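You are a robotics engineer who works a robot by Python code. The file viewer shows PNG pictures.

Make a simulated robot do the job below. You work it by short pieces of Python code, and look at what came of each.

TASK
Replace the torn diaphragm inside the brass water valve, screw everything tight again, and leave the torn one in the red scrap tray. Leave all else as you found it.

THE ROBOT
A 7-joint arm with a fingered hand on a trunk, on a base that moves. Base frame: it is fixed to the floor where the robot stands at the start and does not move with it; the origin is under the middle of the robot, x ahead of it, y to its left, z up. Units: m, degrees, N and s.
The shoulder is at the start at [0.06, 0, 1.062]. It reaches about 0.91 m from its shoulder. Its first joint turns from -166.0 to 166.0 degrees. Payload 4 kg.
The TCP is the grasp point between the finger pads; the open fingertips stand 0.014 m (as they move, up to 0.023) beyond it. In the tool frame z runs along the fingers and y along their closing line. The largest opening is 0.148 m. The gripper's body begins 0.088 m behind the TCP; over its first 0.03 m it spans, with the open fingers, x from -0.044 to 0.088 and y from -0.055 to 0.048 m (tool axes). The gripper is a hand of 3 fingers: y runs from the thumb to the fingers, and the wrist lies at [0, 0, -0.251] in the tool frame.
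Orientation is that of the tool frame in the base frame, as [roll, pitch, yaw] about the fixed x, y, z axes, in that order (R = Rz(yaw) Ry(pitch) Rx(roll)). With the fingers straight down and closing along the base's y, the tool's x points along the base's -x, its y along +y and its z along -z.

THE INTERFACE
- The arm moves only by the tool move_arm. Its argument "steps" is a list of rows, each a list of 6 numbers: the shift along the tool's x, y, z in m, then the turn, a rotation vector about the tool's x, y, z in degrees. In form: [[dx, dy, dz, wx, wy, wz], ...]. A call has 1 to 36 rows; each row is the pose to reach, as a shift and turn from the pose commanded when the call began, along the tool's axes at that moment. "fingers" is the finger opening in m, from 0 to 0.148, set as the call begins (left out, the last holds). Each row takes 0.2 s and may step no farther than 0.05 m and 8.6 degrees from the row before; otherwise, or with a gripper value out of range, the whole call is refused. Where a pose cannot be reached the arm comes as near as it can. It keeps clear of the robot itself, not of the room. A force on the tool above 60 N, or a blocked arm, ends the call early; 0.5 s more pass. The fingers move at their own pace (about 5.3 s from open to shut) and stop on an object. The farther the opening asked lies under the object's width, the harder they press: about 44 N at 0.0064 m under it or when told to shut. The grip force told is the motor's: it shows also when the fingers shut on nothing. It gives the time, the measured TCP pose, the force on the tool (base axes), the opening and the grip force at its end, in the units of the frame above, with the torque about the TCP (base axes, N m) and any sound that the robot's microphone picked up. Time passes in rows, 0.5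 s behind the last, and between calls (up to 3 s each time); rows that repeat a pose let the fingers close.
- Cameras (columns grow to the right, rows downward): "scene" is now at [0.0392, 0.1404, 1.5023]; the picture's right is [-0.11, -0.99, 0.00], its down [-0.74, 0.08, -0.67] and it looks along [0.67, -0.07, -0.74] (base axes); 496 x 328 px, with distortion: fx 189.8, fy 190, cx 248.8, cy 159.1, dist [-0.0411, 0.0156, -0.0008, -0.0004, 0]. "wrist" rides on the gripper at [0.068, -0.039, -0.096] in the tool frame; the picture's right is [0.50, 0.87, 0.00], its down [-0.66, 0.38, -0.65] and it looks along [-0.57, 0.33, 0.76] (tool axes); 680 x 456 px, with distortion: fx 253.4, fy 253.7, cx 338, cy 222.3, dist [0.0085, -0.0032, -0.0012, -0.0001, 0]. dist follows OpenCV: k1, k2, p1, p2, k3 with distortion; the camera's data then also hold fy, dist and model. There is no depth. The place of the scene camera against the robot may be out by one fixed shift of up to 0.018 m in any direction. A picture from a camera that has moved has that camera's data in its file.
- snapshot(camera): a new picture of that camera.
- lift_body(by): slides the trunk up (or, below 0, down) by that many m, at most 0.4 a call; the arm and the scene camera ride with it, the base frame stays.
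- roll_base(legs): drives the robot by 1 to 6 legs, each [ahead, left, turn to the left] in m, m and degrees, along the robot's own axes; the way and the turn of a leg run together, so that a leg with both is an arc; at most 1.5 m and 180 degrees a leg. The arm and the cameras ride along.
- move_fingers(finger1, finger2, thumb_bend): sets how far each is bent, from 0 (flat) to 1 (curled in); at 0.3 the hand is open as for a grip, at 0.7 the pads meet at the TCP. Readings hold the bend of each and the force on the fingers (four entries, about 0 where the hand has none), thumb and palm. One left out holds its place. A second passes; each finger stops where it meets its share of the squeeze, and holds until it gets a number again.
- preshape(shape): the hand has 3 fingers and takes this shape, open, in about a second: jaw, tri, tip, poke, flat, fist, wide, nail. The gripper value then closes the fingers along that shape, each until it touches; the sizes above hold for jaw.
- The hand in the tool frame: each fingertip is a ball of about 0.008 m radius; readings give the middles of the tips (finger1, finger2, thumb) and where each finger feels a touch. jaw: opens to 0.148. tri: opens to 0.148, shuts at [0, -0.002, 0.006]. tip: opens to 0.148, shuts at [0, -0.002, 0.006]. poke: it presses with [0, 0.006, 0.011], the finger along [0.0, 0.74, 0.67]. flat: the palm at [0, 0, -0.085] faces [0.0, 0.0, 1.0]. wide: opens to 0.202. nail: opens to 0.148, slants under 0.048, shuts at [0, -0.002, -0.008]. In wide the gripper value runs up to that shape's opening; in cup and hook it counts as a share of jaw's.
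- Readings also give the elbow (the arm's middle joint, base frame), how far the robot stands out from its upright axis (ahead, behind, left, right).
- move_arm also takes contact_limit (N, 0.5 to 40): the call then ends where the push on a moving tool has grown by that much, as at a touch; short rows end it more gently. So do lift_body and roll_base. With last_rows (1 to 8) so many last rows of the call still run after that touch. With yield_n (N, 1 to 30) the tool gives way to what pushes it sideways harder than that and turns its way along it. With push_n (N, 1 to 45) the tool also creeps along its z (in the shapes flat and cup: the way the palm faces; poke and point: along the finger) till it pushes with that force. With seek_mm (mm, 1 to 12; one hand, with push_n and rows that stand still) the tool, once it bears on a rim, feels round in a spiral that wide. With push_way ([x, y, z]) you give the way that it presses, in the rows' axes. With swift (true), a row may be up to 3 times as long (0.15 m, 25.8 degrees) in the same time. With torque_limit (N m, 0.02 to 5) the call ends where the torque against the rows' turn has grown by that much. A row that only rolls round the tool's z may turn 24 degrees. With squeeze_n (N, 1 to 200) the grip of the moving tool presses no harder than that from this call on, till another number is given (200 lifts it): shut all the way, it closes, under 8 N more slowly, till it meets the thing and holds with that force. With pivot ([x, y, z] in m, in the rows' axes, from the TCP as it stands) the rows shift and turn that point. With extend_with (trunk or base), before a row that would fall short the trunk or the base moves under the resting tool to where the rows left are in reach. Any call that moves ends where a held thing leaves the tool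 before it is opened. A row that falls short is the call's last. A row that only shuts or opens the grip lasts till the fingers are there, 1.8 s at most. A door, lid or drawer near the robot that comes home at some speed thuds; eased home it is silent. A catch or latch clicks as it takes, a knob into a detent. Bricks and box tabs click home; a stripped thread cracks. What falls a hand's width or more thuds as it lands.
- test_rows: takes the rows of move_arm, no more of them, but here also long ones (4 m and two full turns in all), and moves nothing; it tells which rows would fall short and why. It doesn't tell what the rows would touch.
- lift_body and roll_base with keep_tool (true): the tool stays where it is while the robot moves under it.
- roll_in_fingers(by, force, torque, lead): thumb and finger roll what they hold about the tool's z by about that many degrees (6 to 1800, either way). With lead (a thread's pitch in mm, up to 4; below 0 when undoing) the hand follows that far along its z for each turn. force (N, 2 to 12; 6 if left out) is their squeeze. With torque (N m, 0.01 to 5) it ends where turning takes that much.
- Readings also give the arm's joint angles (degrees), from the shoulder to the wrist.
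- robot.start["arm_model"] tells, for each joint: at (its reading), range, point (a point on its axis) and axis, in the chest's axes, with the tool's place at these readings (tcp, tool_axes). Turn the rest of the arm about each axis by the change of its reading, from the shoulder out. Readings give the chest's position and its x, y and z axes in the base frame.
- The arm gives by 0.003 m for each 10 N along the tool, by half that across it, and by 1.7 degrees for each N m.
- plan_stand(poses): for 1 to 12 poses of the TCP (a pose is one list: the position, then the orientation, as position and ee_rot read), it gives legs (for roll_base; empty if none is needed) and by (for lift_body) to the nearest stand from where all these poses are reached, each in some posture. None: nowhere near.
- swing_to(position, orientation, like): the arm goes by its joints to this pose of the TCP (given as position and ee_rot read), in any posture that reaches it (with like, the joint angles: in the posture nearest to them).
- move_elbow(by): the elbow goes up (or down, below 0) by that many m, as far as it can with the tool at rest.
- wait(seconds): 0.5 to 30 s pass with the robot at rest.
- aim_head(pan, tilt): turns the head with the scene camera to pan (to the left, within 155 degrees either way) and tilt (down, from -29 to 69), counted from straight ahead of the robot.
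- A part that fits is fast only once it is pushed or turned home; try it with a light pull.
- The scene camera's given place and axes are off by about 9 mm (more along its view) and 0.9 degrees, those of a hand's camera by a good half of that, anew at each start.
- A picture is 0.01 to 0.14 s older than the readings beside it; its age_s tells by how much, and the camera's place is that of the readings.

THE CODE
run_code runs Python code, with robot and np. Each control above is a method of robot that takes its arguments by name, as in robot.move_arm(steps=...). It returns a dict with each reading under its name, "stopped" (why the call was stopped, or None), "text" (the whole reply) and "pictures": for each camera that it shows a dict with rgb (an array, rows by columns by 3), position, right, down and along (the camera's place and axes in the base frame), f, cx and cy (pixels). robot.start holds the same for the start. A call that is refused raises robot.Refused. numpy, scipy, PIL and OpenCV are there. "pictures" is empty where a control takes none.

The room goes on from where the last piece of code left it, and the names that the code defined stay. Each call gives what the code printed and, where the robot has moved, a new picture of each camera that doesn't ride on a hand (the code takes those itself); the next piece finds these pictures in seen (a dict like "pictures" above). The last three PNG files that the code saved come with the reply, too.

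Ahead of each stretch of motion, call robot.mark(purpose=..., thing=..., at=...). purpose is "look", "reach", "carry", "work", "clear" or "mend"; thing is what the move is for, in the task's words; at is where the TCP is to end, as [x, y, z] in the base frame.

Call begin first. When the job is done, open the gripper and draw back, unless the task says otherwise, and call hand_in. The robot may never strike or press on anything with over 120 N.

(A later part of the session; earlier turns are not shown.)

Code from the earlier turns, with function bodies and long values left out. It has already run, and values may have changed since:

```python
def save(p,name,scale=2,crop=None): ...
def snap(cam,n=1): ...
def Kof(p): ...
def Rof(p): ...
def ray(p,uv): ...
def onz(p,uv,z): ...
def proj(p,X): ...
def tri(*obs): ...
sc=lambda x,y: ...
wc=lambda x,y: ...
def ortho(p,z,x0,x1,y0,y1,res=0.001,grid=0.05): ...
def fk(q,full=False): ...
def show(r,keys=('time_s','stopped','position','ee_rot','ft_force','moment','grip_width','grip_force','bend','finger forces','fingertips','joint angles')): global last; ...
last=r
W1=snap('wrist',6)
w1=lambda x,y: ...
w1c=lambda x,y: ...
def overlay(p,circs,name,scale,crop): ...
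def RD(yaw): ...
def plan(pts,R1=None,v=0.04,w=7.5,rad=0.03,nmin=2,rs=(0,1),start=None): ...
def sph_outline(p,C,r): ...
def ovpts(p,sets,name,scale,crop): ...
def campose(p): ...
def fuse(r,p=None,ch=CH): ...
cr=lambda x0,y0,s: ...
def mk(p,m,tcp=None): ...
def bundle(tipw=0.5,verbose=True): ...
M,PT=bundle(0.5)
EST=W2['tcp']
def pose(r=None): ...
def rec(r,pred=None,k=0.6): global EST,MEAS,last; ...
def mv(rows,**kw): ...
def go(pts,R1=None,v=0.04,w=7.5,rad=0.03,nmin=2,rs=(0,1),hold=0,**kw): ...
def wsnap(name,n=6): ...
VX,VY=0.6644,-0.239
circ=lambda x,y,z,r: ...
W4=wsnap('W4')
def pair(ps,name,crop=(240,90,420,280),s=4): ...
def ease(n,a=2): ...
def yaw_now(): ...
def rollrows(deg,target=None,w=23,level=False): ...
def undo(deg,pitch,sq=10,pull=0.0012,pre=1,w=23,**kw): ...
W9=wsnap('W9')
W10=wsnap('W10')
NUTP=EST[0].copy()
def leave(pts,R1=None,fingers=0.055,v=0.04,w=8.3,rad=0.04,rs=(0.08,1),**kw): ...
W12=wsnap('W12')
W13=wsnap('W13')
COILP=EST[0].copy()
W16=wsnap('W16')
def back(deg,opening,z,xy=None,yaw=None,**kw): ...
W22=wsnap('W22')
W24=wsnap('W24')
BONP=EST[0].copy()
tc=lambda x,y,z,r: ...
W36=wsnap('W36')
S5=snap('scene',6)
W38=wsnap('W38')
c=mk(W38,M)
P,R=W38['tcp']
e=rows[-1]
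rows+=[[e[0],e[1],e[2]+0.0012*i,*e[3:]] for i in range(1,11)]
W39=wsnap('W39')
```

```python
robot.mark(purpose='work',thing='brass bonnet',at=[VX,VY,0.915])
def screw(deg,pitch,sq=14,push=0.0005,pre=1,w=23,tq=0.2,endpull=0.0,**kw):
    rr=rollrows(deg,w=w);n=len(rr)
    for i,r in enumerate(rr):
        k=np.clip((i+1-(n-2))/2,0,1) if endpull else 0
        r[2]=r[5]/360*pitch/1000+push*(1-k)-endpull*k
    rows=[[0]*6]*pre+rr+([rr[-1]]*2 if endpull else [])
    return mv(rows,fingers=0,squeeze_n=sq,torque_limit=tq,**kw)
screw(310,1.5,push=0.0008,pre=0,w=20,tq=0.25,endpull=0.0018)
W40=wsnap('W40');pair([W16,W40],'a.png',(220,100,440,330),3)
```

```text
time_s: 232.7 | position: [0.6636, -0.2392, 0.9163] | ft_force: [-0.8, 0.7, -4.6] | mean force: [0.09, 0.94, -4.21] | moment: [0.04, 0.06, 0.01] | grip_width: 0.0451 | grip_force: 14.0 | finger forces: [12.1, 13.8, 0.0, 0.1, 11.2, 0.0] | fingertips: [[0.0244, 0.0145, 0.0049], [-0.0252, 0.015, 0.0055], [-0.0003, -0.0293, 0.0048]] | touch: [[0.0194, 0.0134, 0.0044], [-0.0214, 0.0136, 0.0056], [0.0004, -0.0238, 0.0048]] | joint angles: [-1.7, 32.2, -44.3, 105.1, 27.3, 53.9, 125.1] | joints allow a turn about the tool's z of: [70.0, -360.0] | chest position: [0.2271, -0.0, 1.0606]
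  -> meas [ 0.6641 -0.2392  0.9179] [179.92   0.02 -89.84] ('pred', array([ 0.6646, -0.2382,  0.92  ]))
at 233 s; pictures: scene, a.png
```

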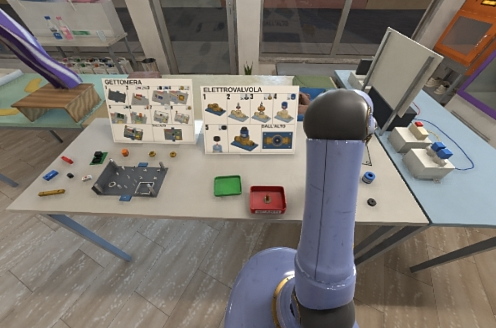

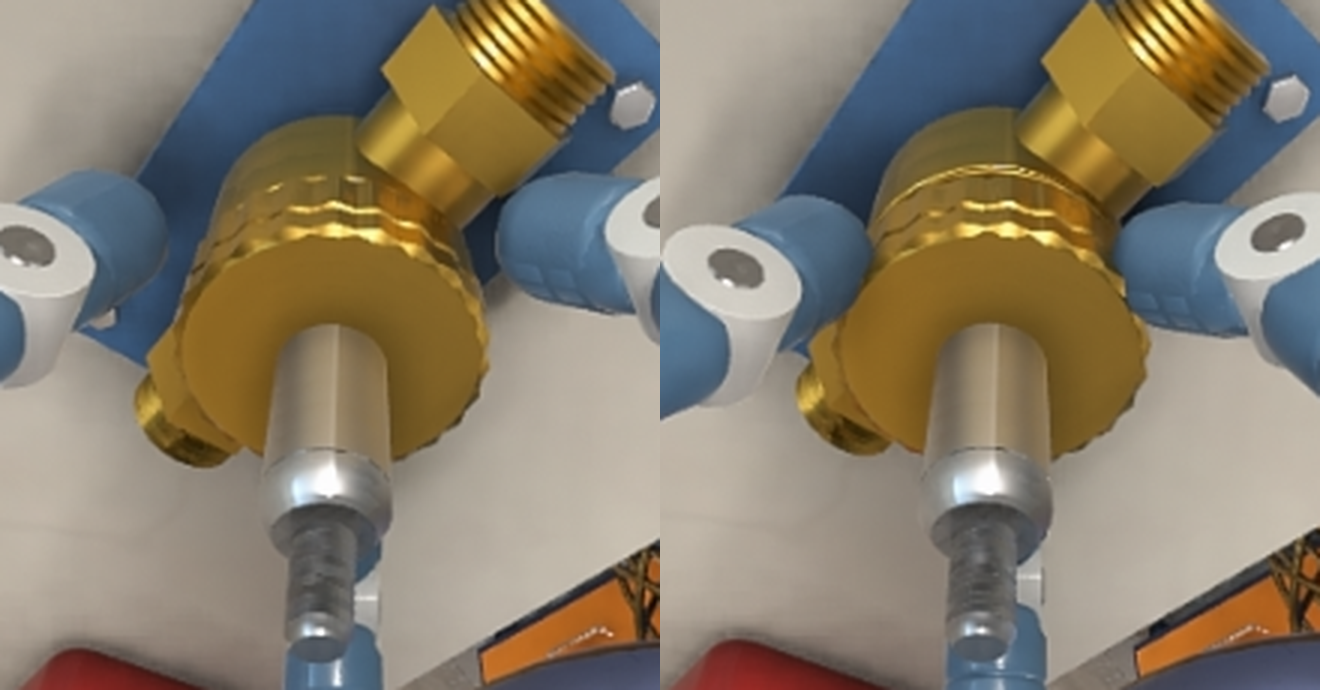

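```python
back(-310,0.058,0.9168,xy=(VX,VY+0.0003))
screw(310,1.5,push=0.0,tq=0.2)
W41=wsnap('W41');pair([W16,W41],'a.png',(220,100,440,330),3)
```

```text
time_s: 237.0 | position: [0.6643, -0.2394, 0.9159] | ft_force: [0.7, -0.3, 0.0] | moment: [0.03, -0.02, -0.02] | grip_width: 0.0587 | grip_force: 0.1 | finger forces: [0.0, 0.0, 0.1, 0.0, 0.0, 0.0] | fingertips: [[0.0324, 0.0179, 0.0059], [-0.0318, 0.0188, 0.0061], [-0.0002, -0.0365, 0.0054]] | joint angles: [51.7, 27.2, 24.3, 105.4, -14.0, 50.2, -150.8] | joints allow a turn about the tool's z of: [360.0, -60.0] | chest position: [0.2269, -0.0, 1.0607]
  -> meas [ 0.6643 -0.2384  0.9163] [-179.93    0.2  -140.  ] ('pred', array([ 0.6644, -0.2387,  0.9168]))
time_s: 241.6 | position: [0.664, -0.2386, 0.9158] | ft_force: [-1.0, 0.7, 0.6] | moment: [0.01, 0.02, 0.04] | grip_width: 0.0462 | grip_force: 14.0 | finger forces: [11.9, 13.0, 0.0, 0.0, 10.6, 0.0] | fingertips: [[0.0252, 0.0149, 0.0052], [-0.026, 0.0152, 0.0044], [-0.0004, -0.0304, 0.0052]] | touch: [[0.0214, 0.0122, 0.005], [-0.021, 0.0135, 0.0048], [-0.0012, -0.0241, 0.0057]] | joint angles: [-1.8, 32.5, -44.4, 105.4, 28.0, 53.6, 125.1] | joints allow a turn about the tool's z of: [70.0, -360.0] | chest position: [0.227, 0.0001, 1.0607]
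  -> meas [ 0.6646 -0.2384  0.9156] [-179.99    0.11  -90.37] ('pred', array([ 0.6643, -0.2385,  0.9152]))
at 242 s; pictures: scene, a.png
```

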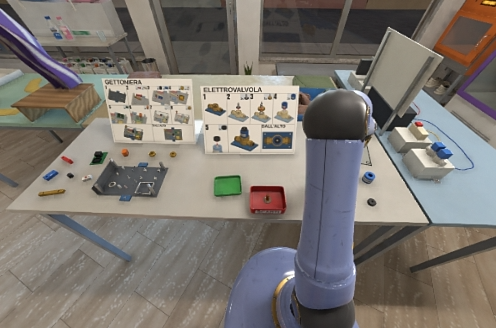

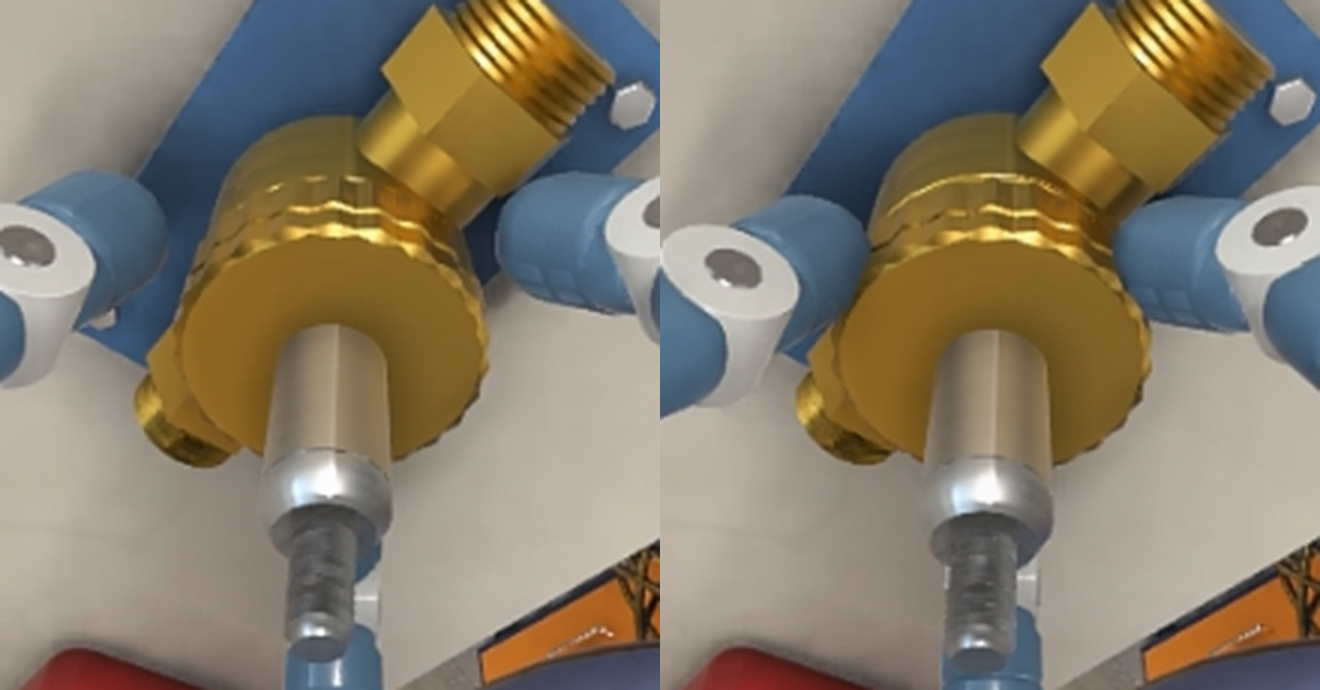

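```python
back(-310,0.058,0.9162,xy=(VX,VY+0.0004))
screw(310,1.5,push=0.0,tq=0.15,w=20)
W42=wsnap('W42');pair([W16,W42],'a.png',(220,100,440,330),3)
```

```text
time_s: 246.5 | position: [0.664, -0.2392, 0.9156] | ft_force: [0.5, 0.2, 0.1] | moment: [0.0, -0.01, 0.0] | grip_width: 0.0581 | grip_force: 0.1 | finger forces: [0.1, 0.1, 0.0, 0.0, 0.1, 0.0] | fingertips: [[0.0325, 0.0189, 0.0054], [-0.0322, 0.0183, 0.0063], [-0.0012, -0.0368, 0.0055]] | joint angles: [51.5, 27.4, 24.2, 105.2, -14.2, 50.5, -150.8] | joints allow a turn about the tool's z of: [360.0, -60.0] | chest position: [0.2268, -0.0, 1.0607]
  -> meas [ 0.6641 -0.2391  0.9157] [ 179.91   -0.03 -139.77] ('pred', array([ 0.6644, -0.2386,  0.9162]))
time_s: 251.5 | position: [0.6635, -0.2391, 0.9133] | ft_force: [-0.3, 2.1, 0.4] | moment: [0.03, 0.02, 0.09] | grip_width: 0.0456 | grip_force: 14.2 | finger forces: [12.1, 13.4, 0.0, 0.0, 11.2, 0.1] | fingertips: [[0.0259, 0.0136, 0.0052], [-0.0258, 0.0138, 0.0061], [0.0002, -0.03, 0.0041]] | touch: [[0.0213, 0.0118, 0.0058], [-0.0219, 0.011, 0.0067], [0.0011, -0.025, 0.0044]] | joint angles: [-1.8, 32.6, -44.4, 105.4, 28.0, 53.5, 125.0] | joints allow a turn about the tool's z of: [70.0, -360.0] | chest position: [0.2269, -0.0, 1.0607]
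  -> meas [ 0.6638 -0.2383  0.9146] [-179.99    0.11  -90.33] ('pred', array([ 0.6642, -0.2389,  0.9146]))
at 251 s; pictures: scene, a.png
```

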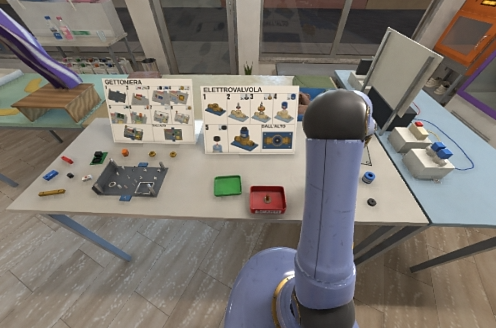

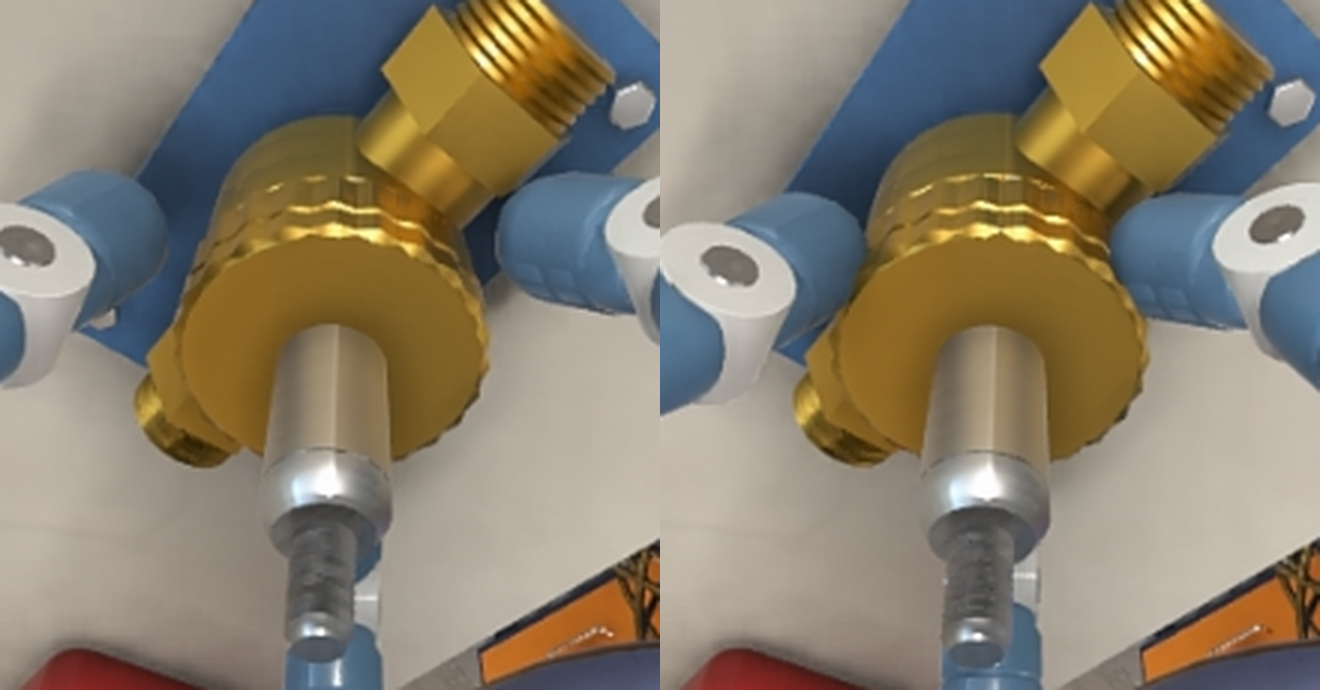

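```python
back(-190,0.058,0.915,xy=(VX,VY+0.0004))
screw(185,1.5,sq=25,push=0.0,pre=2,tq=0.33,w=7)
W43=wsnap('W43');pair([W16,W43],'a.png',(220,100,440,330),3)
```

```text
time_s: 255.3 | position: [0.6635, -0.2387, 0.9156] | ft_force: [0.1, -1.2, -0.6] | moment: [0.0, -0.01, 0.01] | grip_width: 0.0594 | grip_force: 0.1 | finger forces: [0.1, 0.0, 0.0, 0.0, 0.0, 0.1] | fingertips: [[0.0316, 0.0183, 0.0068], [-0.0321, 0.0193, 0.0061], [-0.0006, -0.037, 0.0056]] | joint angles: [30.7, 25.5, -1.9, 105.5, 0.8, 48.6, -42.8] | joints allow a turn about the tool's z of: [260.0, -180.0] | chest position: [0.2268, -0.0, 1.0607]
  -> meas [ 0.6649 -0.24    0.9156] [179.86   0.45  99.85] ('pred', array([ 0.6644, -0.2386,  0.915 ]))
time_s: 262.2 | position: [0.6644, -0.2368, 0.914] | ft_force: [-0.8, 1.0, 1.0] | moment: [0.02, 0.01, 0.26] | grip_width: 0.0438 | grip_force: 24.9 | finger forces: [24.7, 24.9, 0.1, 0.0, 23.4, 0.0] | fingertips: [[0.0266, 0.015, 0.0052], [-0.0223, 0.0158, 0.0056], [0.0008, -0.0281, 0.0046]] | touch: [[0.0217, 0.0135, 0.0051], [-0.0195, 0.0145, 0.0048], [0.0001, -0.0238, 0.0055]] | joint angles: [4.4, 29.8, -35.5, 105.6, 21.8, 51.6, 92.2] | joints allow a turn about the tool's z of: [110.0, -330.0] | chest position: [0.2269, 0.0001, 1.0607] | stopped in row 26: the torque grew by the amount asked; the commanded pose is now the measured one
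  -> meas [ 0.6648 -0.2372  0.9145] [-179.92    0.13  -52.36] ('pred', array([ 0.6647, -0.2394,  0.9146]))
at 262 s; pictures: scene, a.png
```

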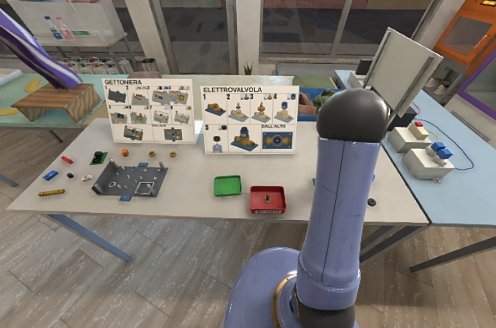

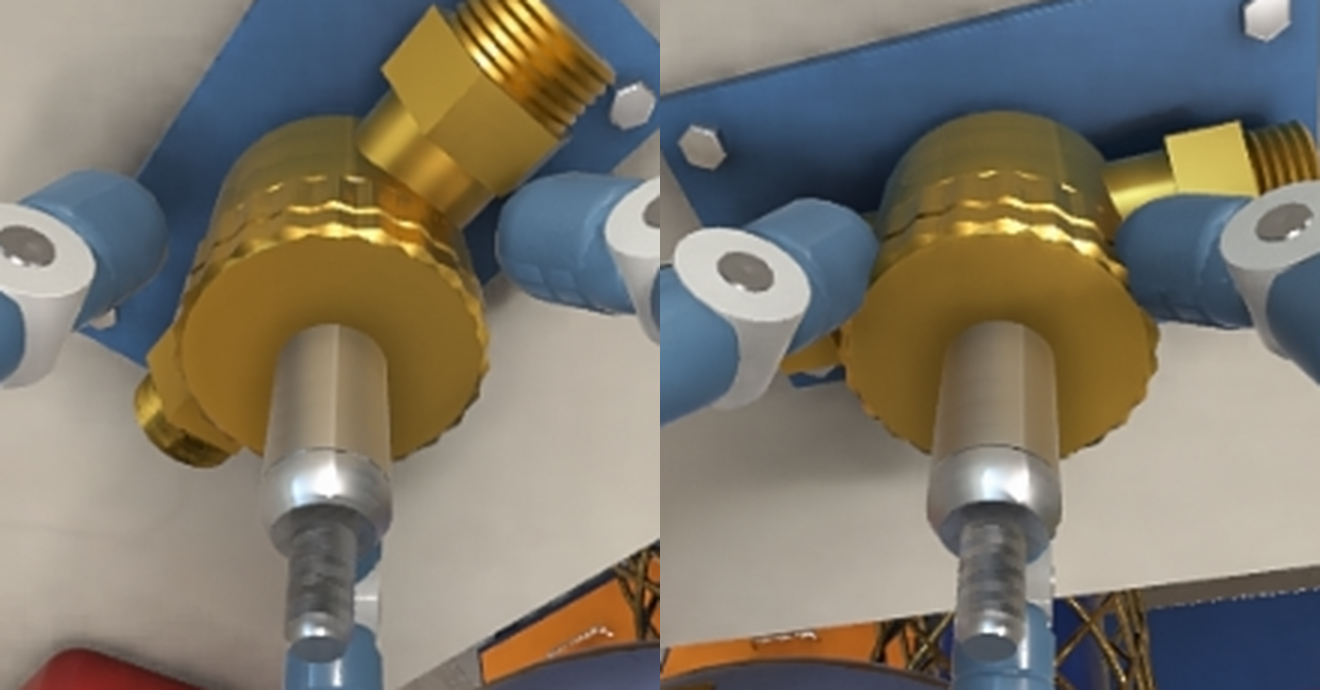

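```python
mv([[0,0,0,0,0,1.5*i] for i in range(1,15)],torque_limit=0.22)
W44=wsnap('W44');pair([W43,W44],'a.png',(260,130,410,240),5)
```

```text
time_s: 264.0 | position: [0.6645, -0.2368, 0.914] | ft_force: [-0.1, 0.3, -0.2] | moment: [0.01, -0.01, 0.44] | grip_width: 0.0439 | grip_force: 25.3 | finger forces: [25.0, 25.0, 0.1, 0.0, 23.1, 0.0] | fingertips: [[0.0266, 0.015, 0.0052], [-0.0223, 0.0158, 0.0056], [0.0008, -0.0281, 0.0046]] | touch: [[0.0223, 0.0133, 0.0045], [-0.0199, 0.0139, 0.0052], [0.0001, -0.0233, 0.0052]] | joint angles: [3.7, 30.1, -36.5, 105.4, 22.5, 51.9, 95.8] | joints allow a turn about the tool's z of: [110.0, -340.0] | chest position: [0.2269, 0.0001, 1.0607] | stopped in row 5: the torque grew by the amount asked; the commanded pose is now the measured one
  -> meas [ 0.6645 -0.2374  0.9142] [-179.93    0.16  -56.54] ('pred', array([ 0.6648, -0.2372,  0.9145]))
at 264 s; pictures: scene, a.png
```

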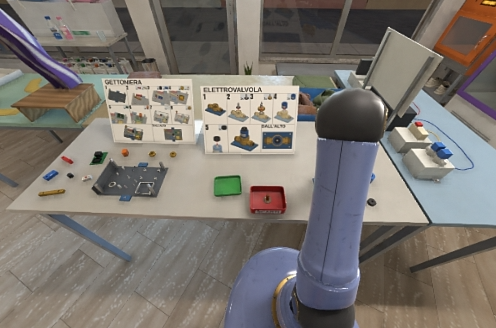

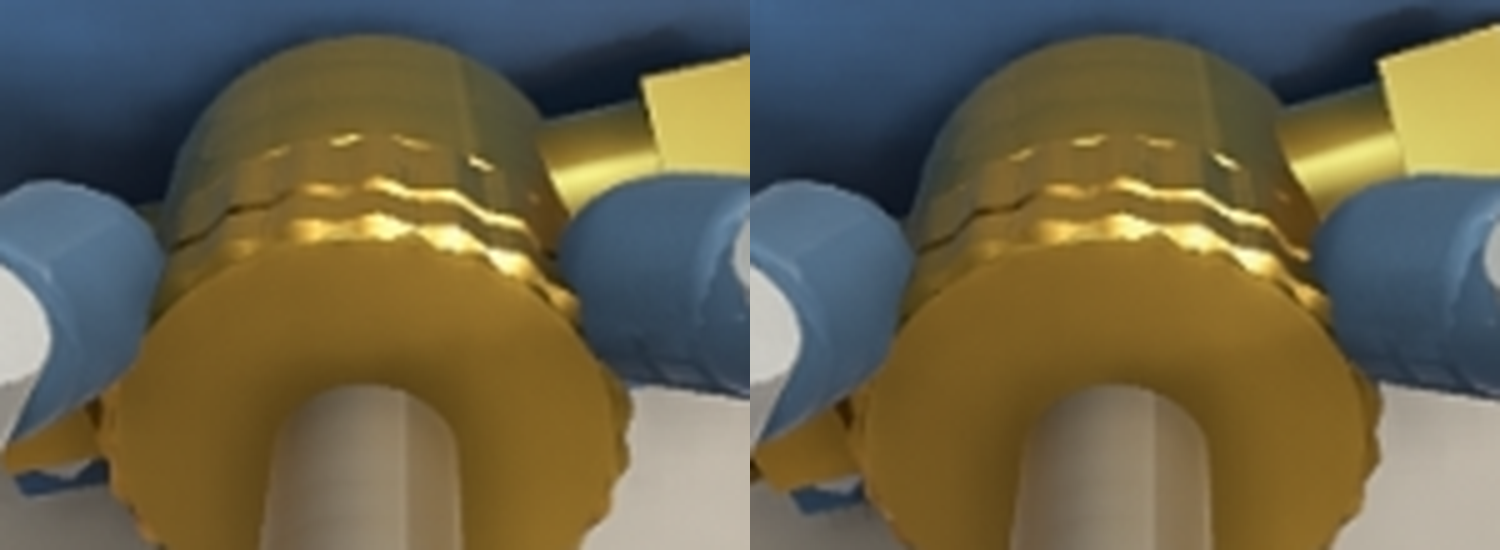

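```python
robot.mark(purpose='reach',thing='blue coil',at=[*COILP[:2],0.8875])
P=EST[0]
leave([[VX,VY,1.012],[*COILP[:2],1.0],[*COILP[:2],0.92]],25,fingers=0.056,rad=0.03)
W45=wsnap('W45');c=mk(W45,M)
ovpts(c,[circ(*COILP[:2],0.8945,0.0195),circ(*COILP[:2],0.8945,0.009),circ(*COILP[:2],0.861,0.0195)],'a.png',6,(240,80,430,280))
def ang_on_cyl(p,uv,cx,cy,r):
    o,d=ray(mk(p,M),uv);o2=o[:2]-[cx,cy];a=d[:2]@d[:2];b=o2@d[:2];s=(-b-np.sqrt(max(b*b-a*(o2@o2-r*r),0)))/a;X=o+s*d
    return round(np.degrees(np.arctan2(X[1]-cy,X[0]-cx))%360,1),round(X[2],4)
pp=cr(240,90,4)
print('orig 2-edge',ang_on_cyl(W4,pp(307,255),VX,VY,.0197),'orig W-edge',ang_on_cyl(W1,w1(385,690),VX,VY,.0197),'later W-edge',ang_on_cyl(W9,pp(346,180),VX-0.001,VY+0.0005,.0197))
```

```text
time_s: 268.5 | position: [0.673, -0.4111, 0.9189] | ft_force: [0.1, 0.4, -0.2] | moment: [-0.02, -0.01, 0.01] | grip_width: 0.0563 | grip_force: 0.0 | finger forces: [0.0, 0.0, 0.0, 0.0, 0.1, 0.1] | fingertips: [[0.0306, 0.0177, 0.0063], [-0.0314, 0.0181, 0.0067], [0.0002, -0.036, 0.0063]] | joint angles: [34.9, 45.0, -20.2, 72.8, 15.7, 65.0, 9.4] | joints allow a turn about the tool's z of: [180.0, -220.0] | chest position: [0.2269, -0.0001, 1.0607]
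  -> meas [ 0.6739 -0.4105  0.9199] [-179.81    0.02   24.31] ('pred', array([ 0.675 , -0.4104,  0.92  ]))
orig 2-edge (np.float64(113.5), np.float64(0.9319)) orig W-edge (np.float64(228.9), np.float64(0.9322)) later W-edge (np.float64(256.8), np.float64(0.9338))
at 268 s; pictures: scene, a.png
```

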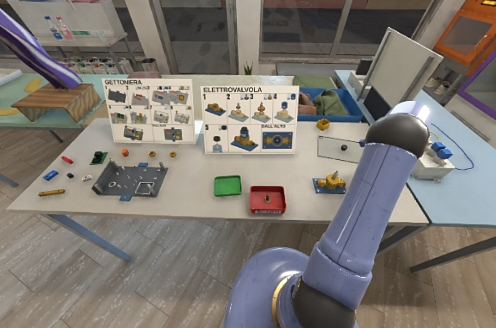

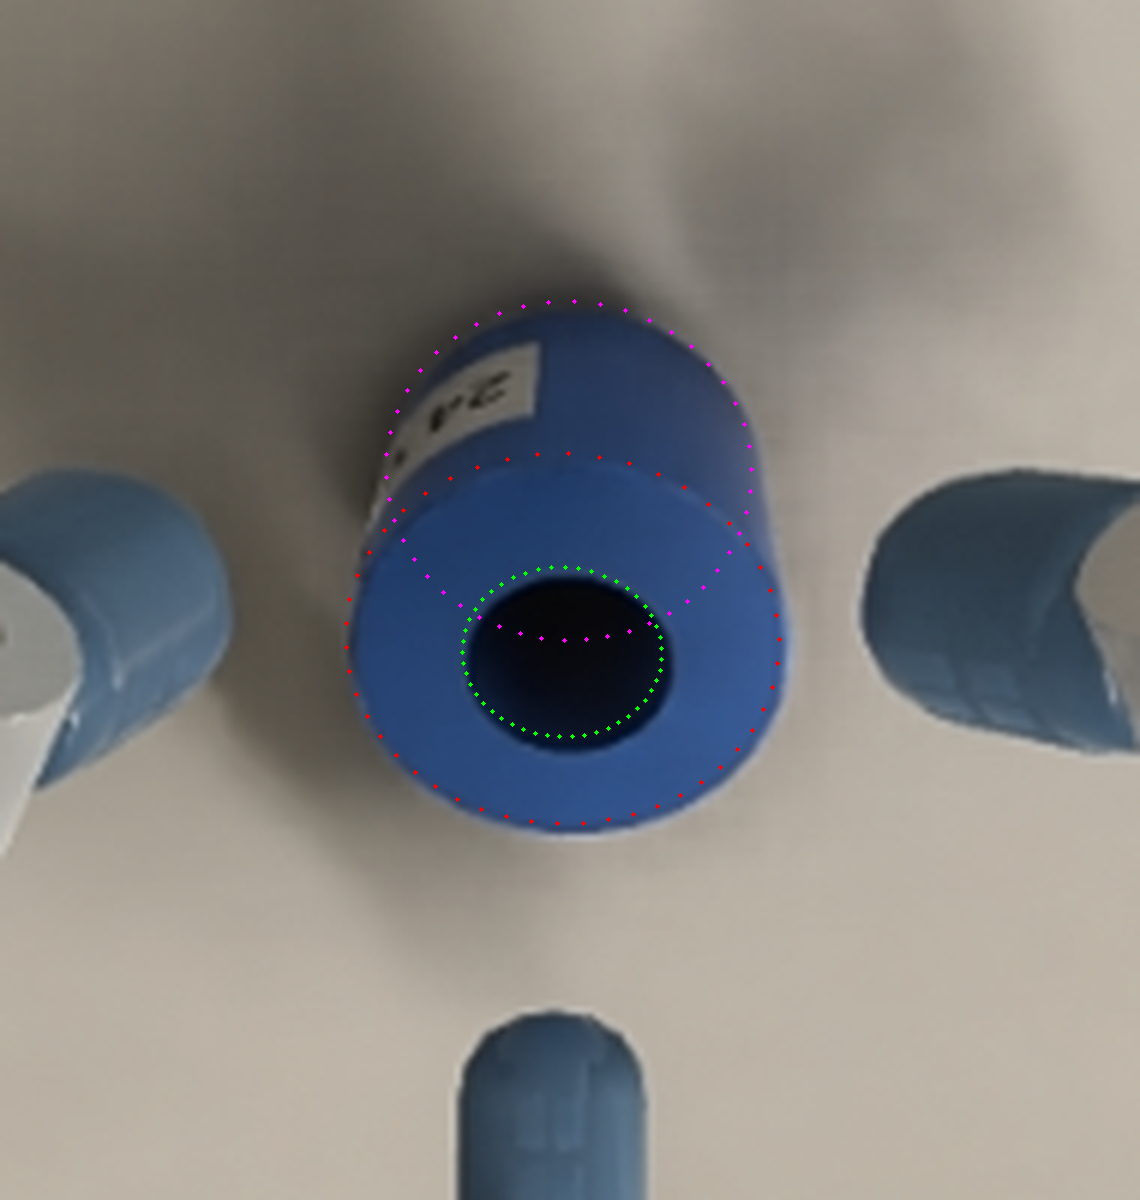

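```python
q=cr(240,80,6);X=onz(c,q(571,662),0.8947);a0=ang_on_cyl(W45,q(537,380),X[0],X[1],.0197)[0];print(X,a0)
go([[X[0],X[1],0.8878]],25,v=0.01,fingers=0.048)
mv([[0]*6]*2,fingers=0,squeeze_n=10)
assert 0.032<last['grip_width']<0.04
YC=25+113.5-a0+4
robot.mark(purpose='carry',thing='blue coil',at=[VX,VY,0.942])
P=EST[0]
go([[P[0],P[1],1.012],[VX,VY,1.018],[VX,VY,0.998]],YC,rad=0.04)
W46=wsnap('W46');pair([W13,W46],'a.png',(240,90,420,300))
c=mk(W46,M);P,R=W46['tcp']
ovpts(c,[circ(VX,VY,0.9155,0.024),tc(0,0,-0.007,0.0195),tc(0,0,-0.007,0.009),tc(0,0,0.0265,0.0195)],'b.png',6,(240,90,430,290))
```

```text
[ 0.67532564 -0.41137737  0.8947    ] 64.0
time_s: 270.1 | position: [0.6755, -0.4122, 0.8879] | ft_force: [-0.3, -0.2, -0.3] | moment: [-0.04, 0.03, 0.03] | grip_width: 0.0488 | grip_force: 0.0 | finger forces: [0.0, 0.0, 0.0, 0.1, 0.0, 0.0] | fingertips: [[0.0285, 0.0165, 0.0048], [-0.0281, 0.0163, 0.0061], [-0.0001, -0.0321, 0.0064]] | joint angles: [35.3, 47.6, -19.5, 73.9, 16.3, 61.4, 8.6] | joints allow a turn about the tool's z of: [180.0, -220.0] | chest position: [0.2269, -0.0001, 1.0607]
  -> meas [ 0.6751 -0.4125  0.8877] [-179.87    0.04   24.68] ('pred', array([ 0.6753, -0.4114,  0.8878]))
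time_s: 271.5 | position: [0.6755, -0.4121, 0.8876] | ft_force: [0.0, 0.3, -0.3] | mean force: [0.06, 0.08, 0.4] | moment: [0.04, 0.02, -0.02] | grip_width: 0.037 | grip_force: 7.3 | finger forces: [5.9, 5.8, 0.0, 0.0, 5.8, 0.0] | fingertips: [[0.0215, 0.012, 0.0056], [-0.0211, 0.0123, 0.0063], [-0.0002, -0.0263, 0.0051]] | touch: [[0.0172, 0.0095, 0.0043], [-0.0158, 0.0095, 0.006], [-0.0014, -0.0201, 0.0052]] | joint angles: [35.3, 47.6, -19.5, 73.9, 16.3, 61.3, 8.6] | joints allow a turn about the tool's z of: [180.0, -220.0] | chest position: [0.227, -0.0001, 1.0607]
  -> meas [ 0.6752 -0.4126  0.8875] [-179.86    0.04   24.68] ('pred', array([ 0.6752, -0.4121,  0.8877]))
time_s: 274.1 | position: [0.6629, -0.238, 0.9972] | ft_force: [0.0, 0.1, -1.0] | moment: [-0.04, 0.0, 0.04] | grip_width: 0.037 | grip_force: 9.9 | finger forces: [8.3, 8.3, 0.0, 0.1, 8.7, 0.1] | fingertips: [[0.0202, 0.0121, 0.005], [-0.0207, 0.0123, 0.0049], [-0.0002, -0.0263, 0.0051]] | touch: [[0.0173, 0.0094, 0.0048], [-0.0168, 0.0098, 0.0053], [-0.0006, -0.0197, 0.0054]] | joint angles: [24.9, 18.5, -8.9, 100.0, 3.1, 61.2, -23.5] | joints allow a turn about the tool's z of: [240.0, -160.0] | chest position: [0.227, -0.0001, 1.0607]
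  -> meas [ 0.6635 -0.2378  0.998 ] [179.54   0.32  78.69] ('pred', array([ 0.6644, -0.239 ,  0.998 ]))
at 274 s; pictures: scene, a.png, b.png
```

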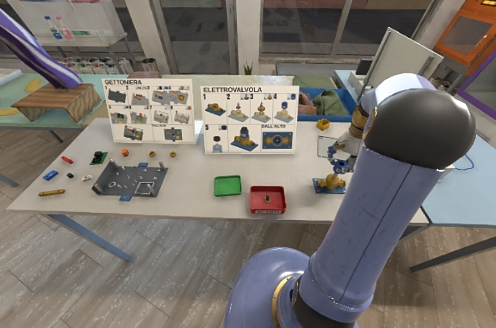

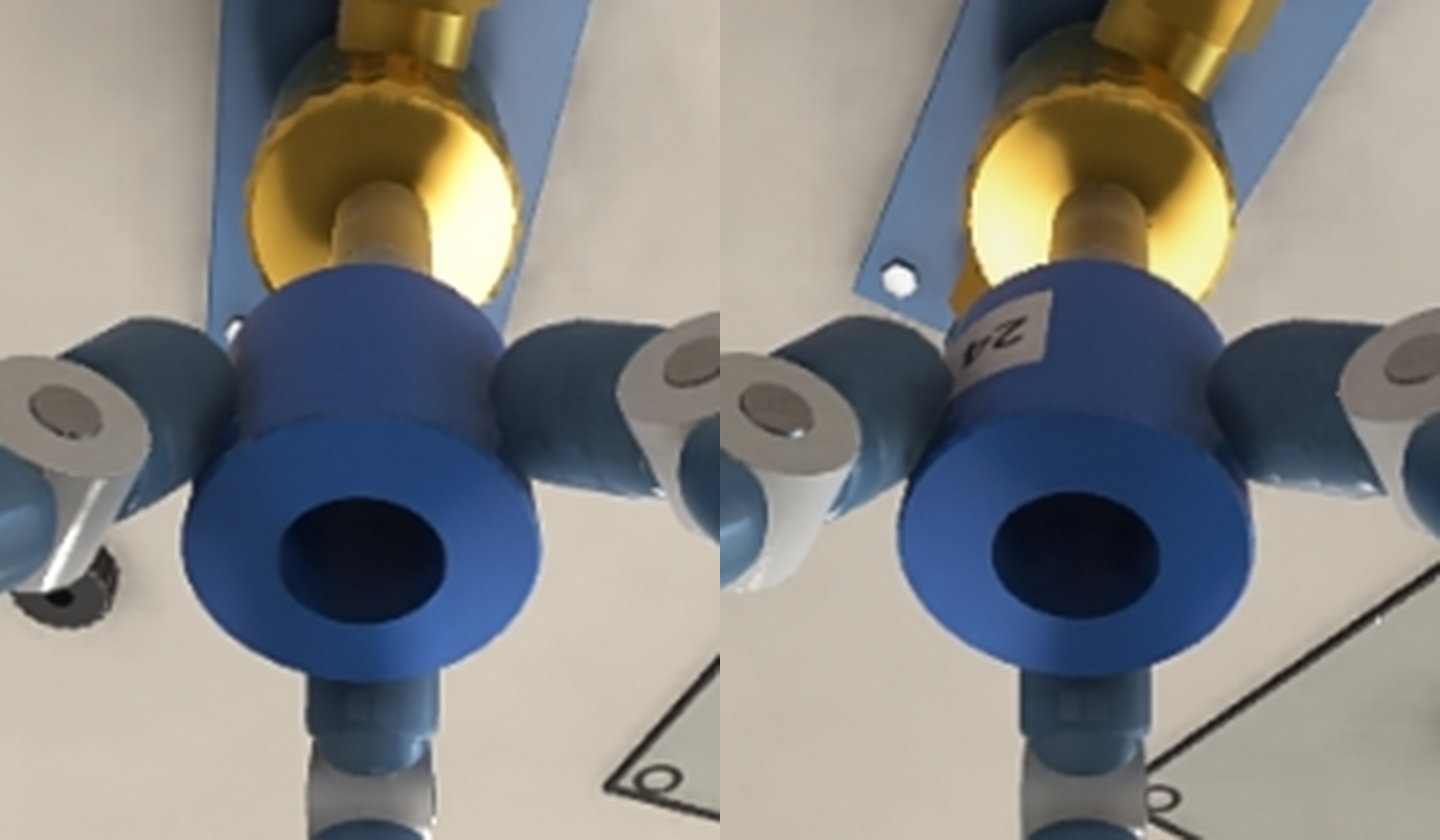

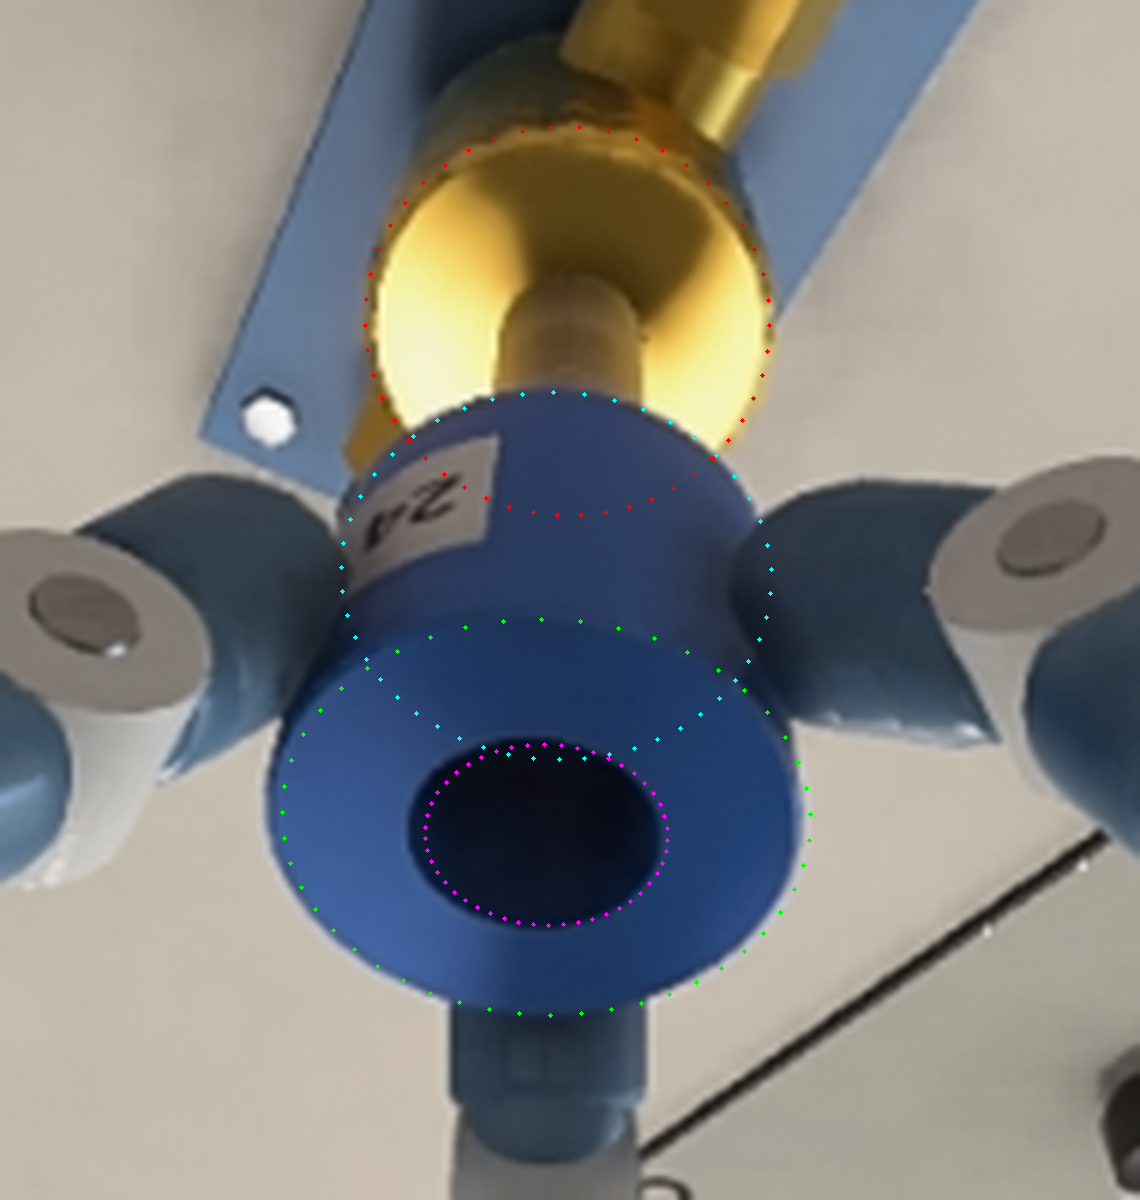

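```python
rows=plan([[VX+0.0008,VY+0.0003,0.992],[VX+0.0008,VY+0.0003,0.948]],YC,v=0.0045,rad=0.002)
e=rows[-1];rows+=[[e[0],e[1],e[2]+0.0013*i,*e[3:]] for i in range(1,9)]
mv(rows,contact_limit=5)
W47=wsnap('W47');pair([W12,W47],'a.png',(240,90,420,300))
```

```text
time_s: 279.2 | position: [0.6651, -0.2384, 0.9426] | ft_force: [-0.8, 0.1, 0.1] | moment: [-0.03, -0.01, 0.02] | grip_width: 0.0361 | grip_force: 10.3 | finger forces: [8.7, 8.0, 0.0, 0.0, 9.0, 0.0] | fingertips: [[0.0219, 0.0114, 0.0059], [-0.0213, 0.012, 0.0066], [-0.0002, -0.0263, 0.0051]] | touch: [[0.0175, 0.0085, 0.0062], [-0.016, 0.0098, 0.0055], [-0.0006, -0.0199, 0.0045]] | joint angles: [25.5, 23.3, -8.5, 103.8, 4.2, 53.2, -24.3] | joints allow a turn about the tool's z of: [240.0, -200.0] | chest position: [0.2269, -0.0, 1.0607] | stopped in row 23: the force on the tool changed by as much as was asked; the commanded pose now lies on the row's line, as far along as the tool got
  -> meas [ 0.6643 -0.239   0.9424] [179.92   0.05  78.52] ('pred', array([ 0.6652, -0.2387,  0.9376]))
at 279 s; pictures: scene, a.png
```

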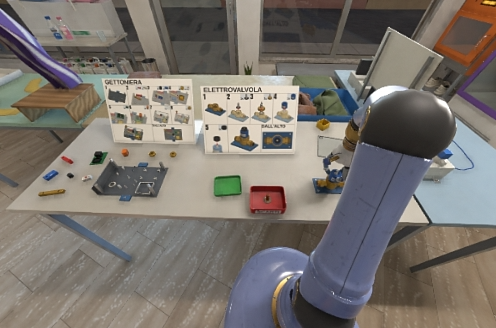

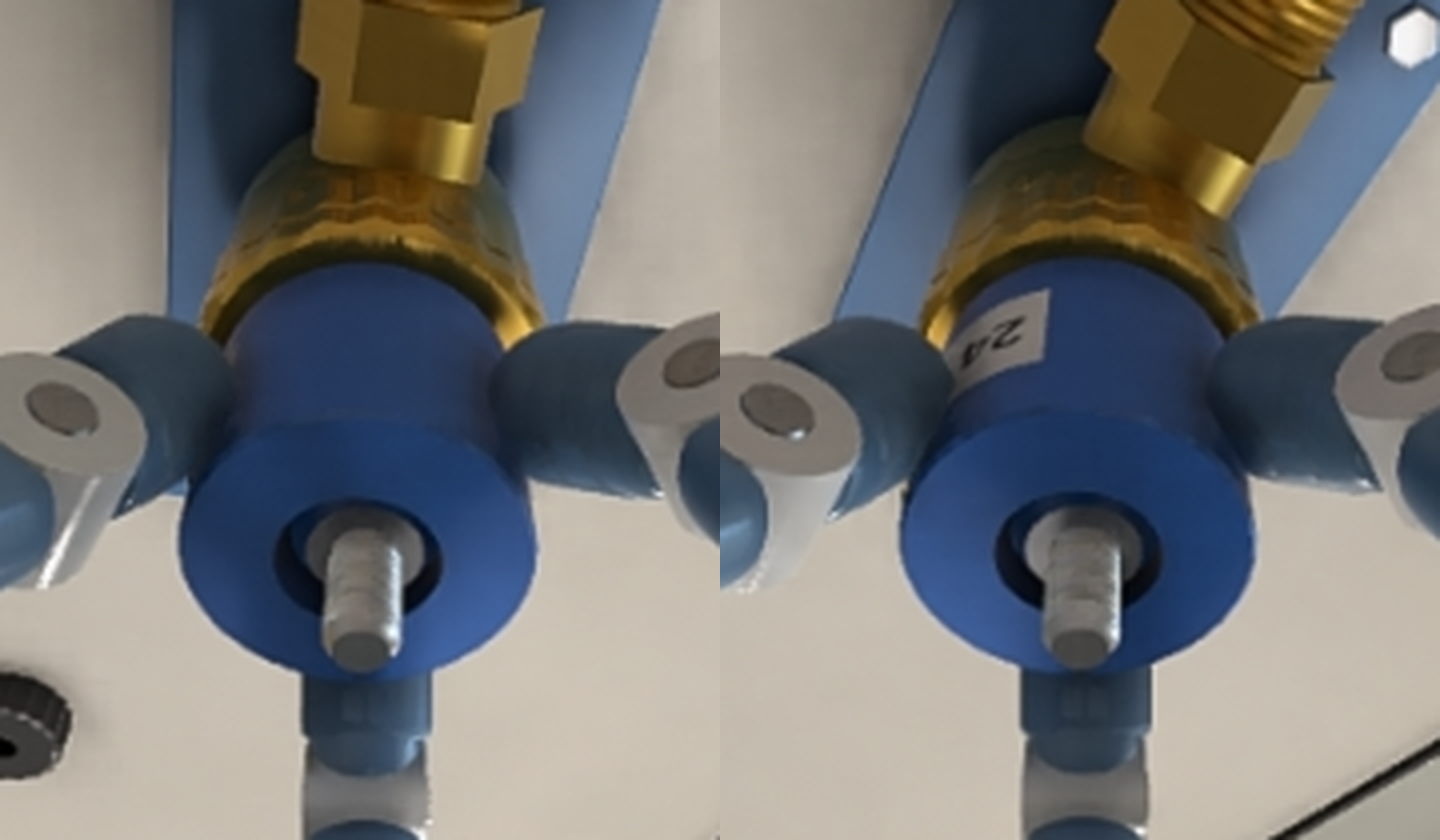

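```python
robot.mark(purpose='reach',thing='black nut',at=[*NUTP[:2],0.8755])
leave([[VX,VY,1.008],[*NUTP[:2],0.99],[*NUTP[:2],0.90]],150,fingers=0.05,rad=0.03)
W48=wsnap('W48');c=mk(W48,M)
ovpts(c,[circ(*NUTP[:2],0.8735,0.014),circ(*NUTP[:2],0.8735,0.004),circ(*NUTP[:2],0.861,0.014)],'a.png',8,(260,120,410,250))
```

```text
time_s: 283.5 | position: [0.5691, -0.3693, 0.8987] | ft_force: [0.3, -0.1, 0.1] | moment: [0.0, 0.04, 0.01] | grip_width: 0.0495 | grip_force: 0.1 | finger forces: [0.0, 0.0, 0.0, 0.0, 0.0, 0.0] | fingertips: [[0.0292, 0.016, 0.0059], [-0.0283, 0.016, 0.0054], [-0.0001, -0.0327, 0.006]] | joint angles: [51.9, 29.7, -0.6, 101.7, 0.3, 48.7, -112.9] | joints allow a turn about the tool's z of: [330.0, -110.0] | chest position: [0.2269, -0.0001, 1.0607]
  -> meas [ 0.57   -0.3687  0.8994] [-179.98   -0.14  150.27] ('pred', array([ 0.5697, -0.369 ,  0.9   ]))
at 283 s; pictures: scene, a.png
```

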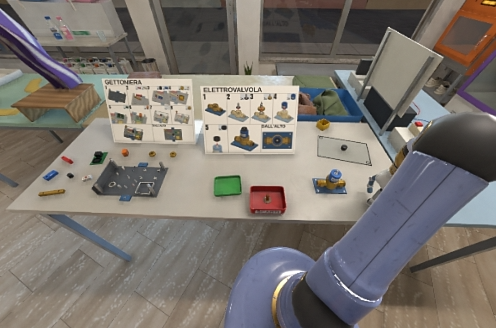

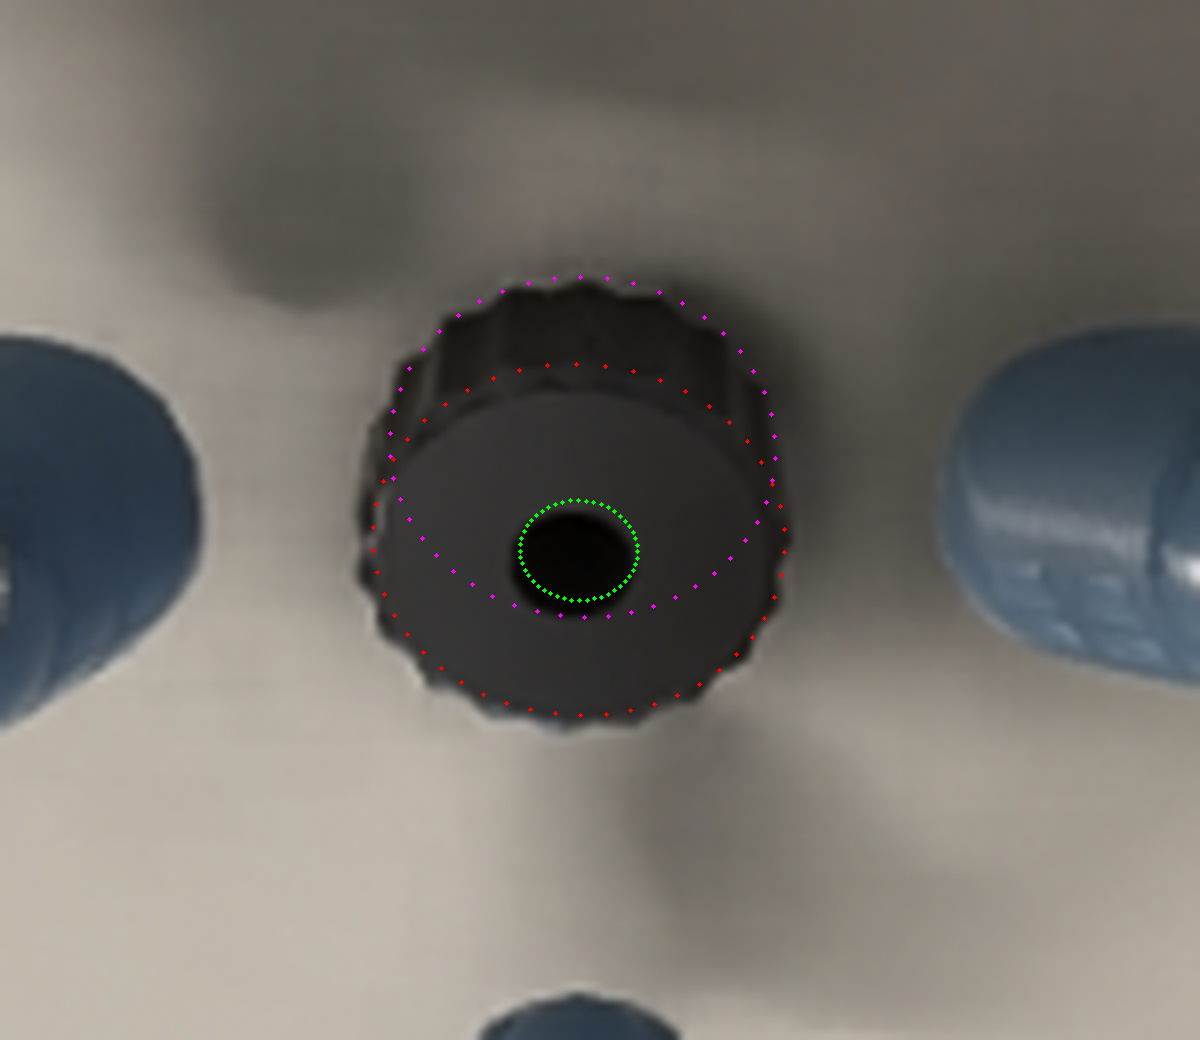

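```python
X=onz(c,cr(260,120,8)(574,565),0.8748);print(X)
go([[X[0],X[1],0.8762]],150,v=0.007,fingers=0.038)
mv([[0]*6]*2,fingers=0,squeeze_n=10)
W49=wsnap('W49');pair([W10,W49],'c.png')
assert 0.022<last['grip_width']<0.03
robot.mark(purpose='carry',thing='black nut',at=[VX,VY,0.968])
P=EST[0]
go([[P[0],P[1],0.998],[VX,VY,1.005],[VX,VY,0.985]],220,rad=0.035,w=8.3,rs=(0.05,1))
W50=wsnap('W50');pair([W9,W50],'a.png')
c=mk(W50,M);P,R=W50['tcp']
ovpts(c,[circ(VX,VY,0.9155,0.024),tc(0,0,0.001,0.0145),tc(0,0,0.001,0.004),tc(0,0,0.015,0.0145),circ(VX,VY,0.9485,0.0065)],'b.png',6,(240,90,430,290))
```

```text
[ 0.56996906 -0.36930155  0.8748    ]
time_s: 285.0 | position: [0.5705, -0.3693, 0.8752] | ft_force: [-0.3, 0.2, 0.7] | moment: [0.03, 0.01, -0.02] | grip_width: 0.0379 | grip_force: 0.0 | finger forces: [0.7, 0.0, 0.1, 0.0, 0.2, 0.0] | fingertips: [[0.0235, 0.0147, 0.0054], [-0.0233, 0.0144, 0.0059], [0.0001, -0.0273, 0.0061]] | touch: [[0.0237, 0.0118, 0.0151], -, -] | joint angles: [52.1, 32.2, -0.5, 102.5, 0.5, 45.6, -112.9] | joints allow a turn about the tool's z of: [330.0, -110.0] | chest position: [0.2268, -0.0, 1.0607]
  -> meas [ 0.5708 -0.3683  0.8756] [179.79  -0.19 150.03] ('pred', array([ 0.57  , -0.3693,  0.8762]))
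time_s: 286.4 | position: [0.5706, -0.3693, 0.8749] | ft_force: [0.1, 1.3, -0.2] | mean force: [-0.07, 0.04, 0.55] | moment: [0.01, 0.02, -0.03] | grip_width: 0.0274 | grip_force: 10.3 | finger forces: [8.5, 7.9, 0.0, 0.0, 7.8, 0.0] | fingertips: [[0.0181, 0.0104, 0.005], [-0.0167, 0.011, 0.0051], [-0.0003, -0.0204, 0.0054]] | touch: [[0.0131, 0.0063, 0.0044], [-0.0119, 0.0089, 0.0045], [-0.0011, -0.0136, 0.0051]] | joint angles: [52.1, 32.2, -0.5, 102.5, 0.5, 45.5, -112.9] | joints allow a turn about the tool's z of: [330.0, -110.0] | chest position: [0.2269, -0.0001, 1.0607]
  -> meas [ 0.571  -0.3685  0.8754] [179.81  -0.15 150.03] ('pred', array([ 0.5705, -0.3687,  0.8758]))
time_s: 289.4 | position: [0.6634, -0.2387, 0.9839] | ft_force: [-0.2, 0.0, -0.8] | moment: [0.04, -0.01, 0.01] | grip_width: 0.0271 | grip_force: 9.9 | finger forces: [8.2, 8.0, 0.1, 0.0, 8.2, 0.0] | fingertips: [[0.0181, 0.0104, 0.005], [-0.0161, 0.0093, 0.0043], [-0.0003, -0.0204, 0.0054]] | touch: [[0.013, 0.0065, 0.0054], [-0.012, 0.0084, 0.0053], [-0.0008, -0.0146, 0.0041]] | joint angles: [46.8, 20.5, 17.7, 100.6, -7.0, 59.8, -156.2] | joints allow a turn about the tool's z of: [360.0, -20.0] | chest position: [0.2269, 0.0001, 1.0607]
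  -> meas [ 0.6634 -0.2392  0.9842] [-179.88    0.13 -140.4 ] ('pred', array([ 0.6644, -0.239 ,  0.985 ]))
at 289 s; pictures: scene, c.png, a.png, b.png
```

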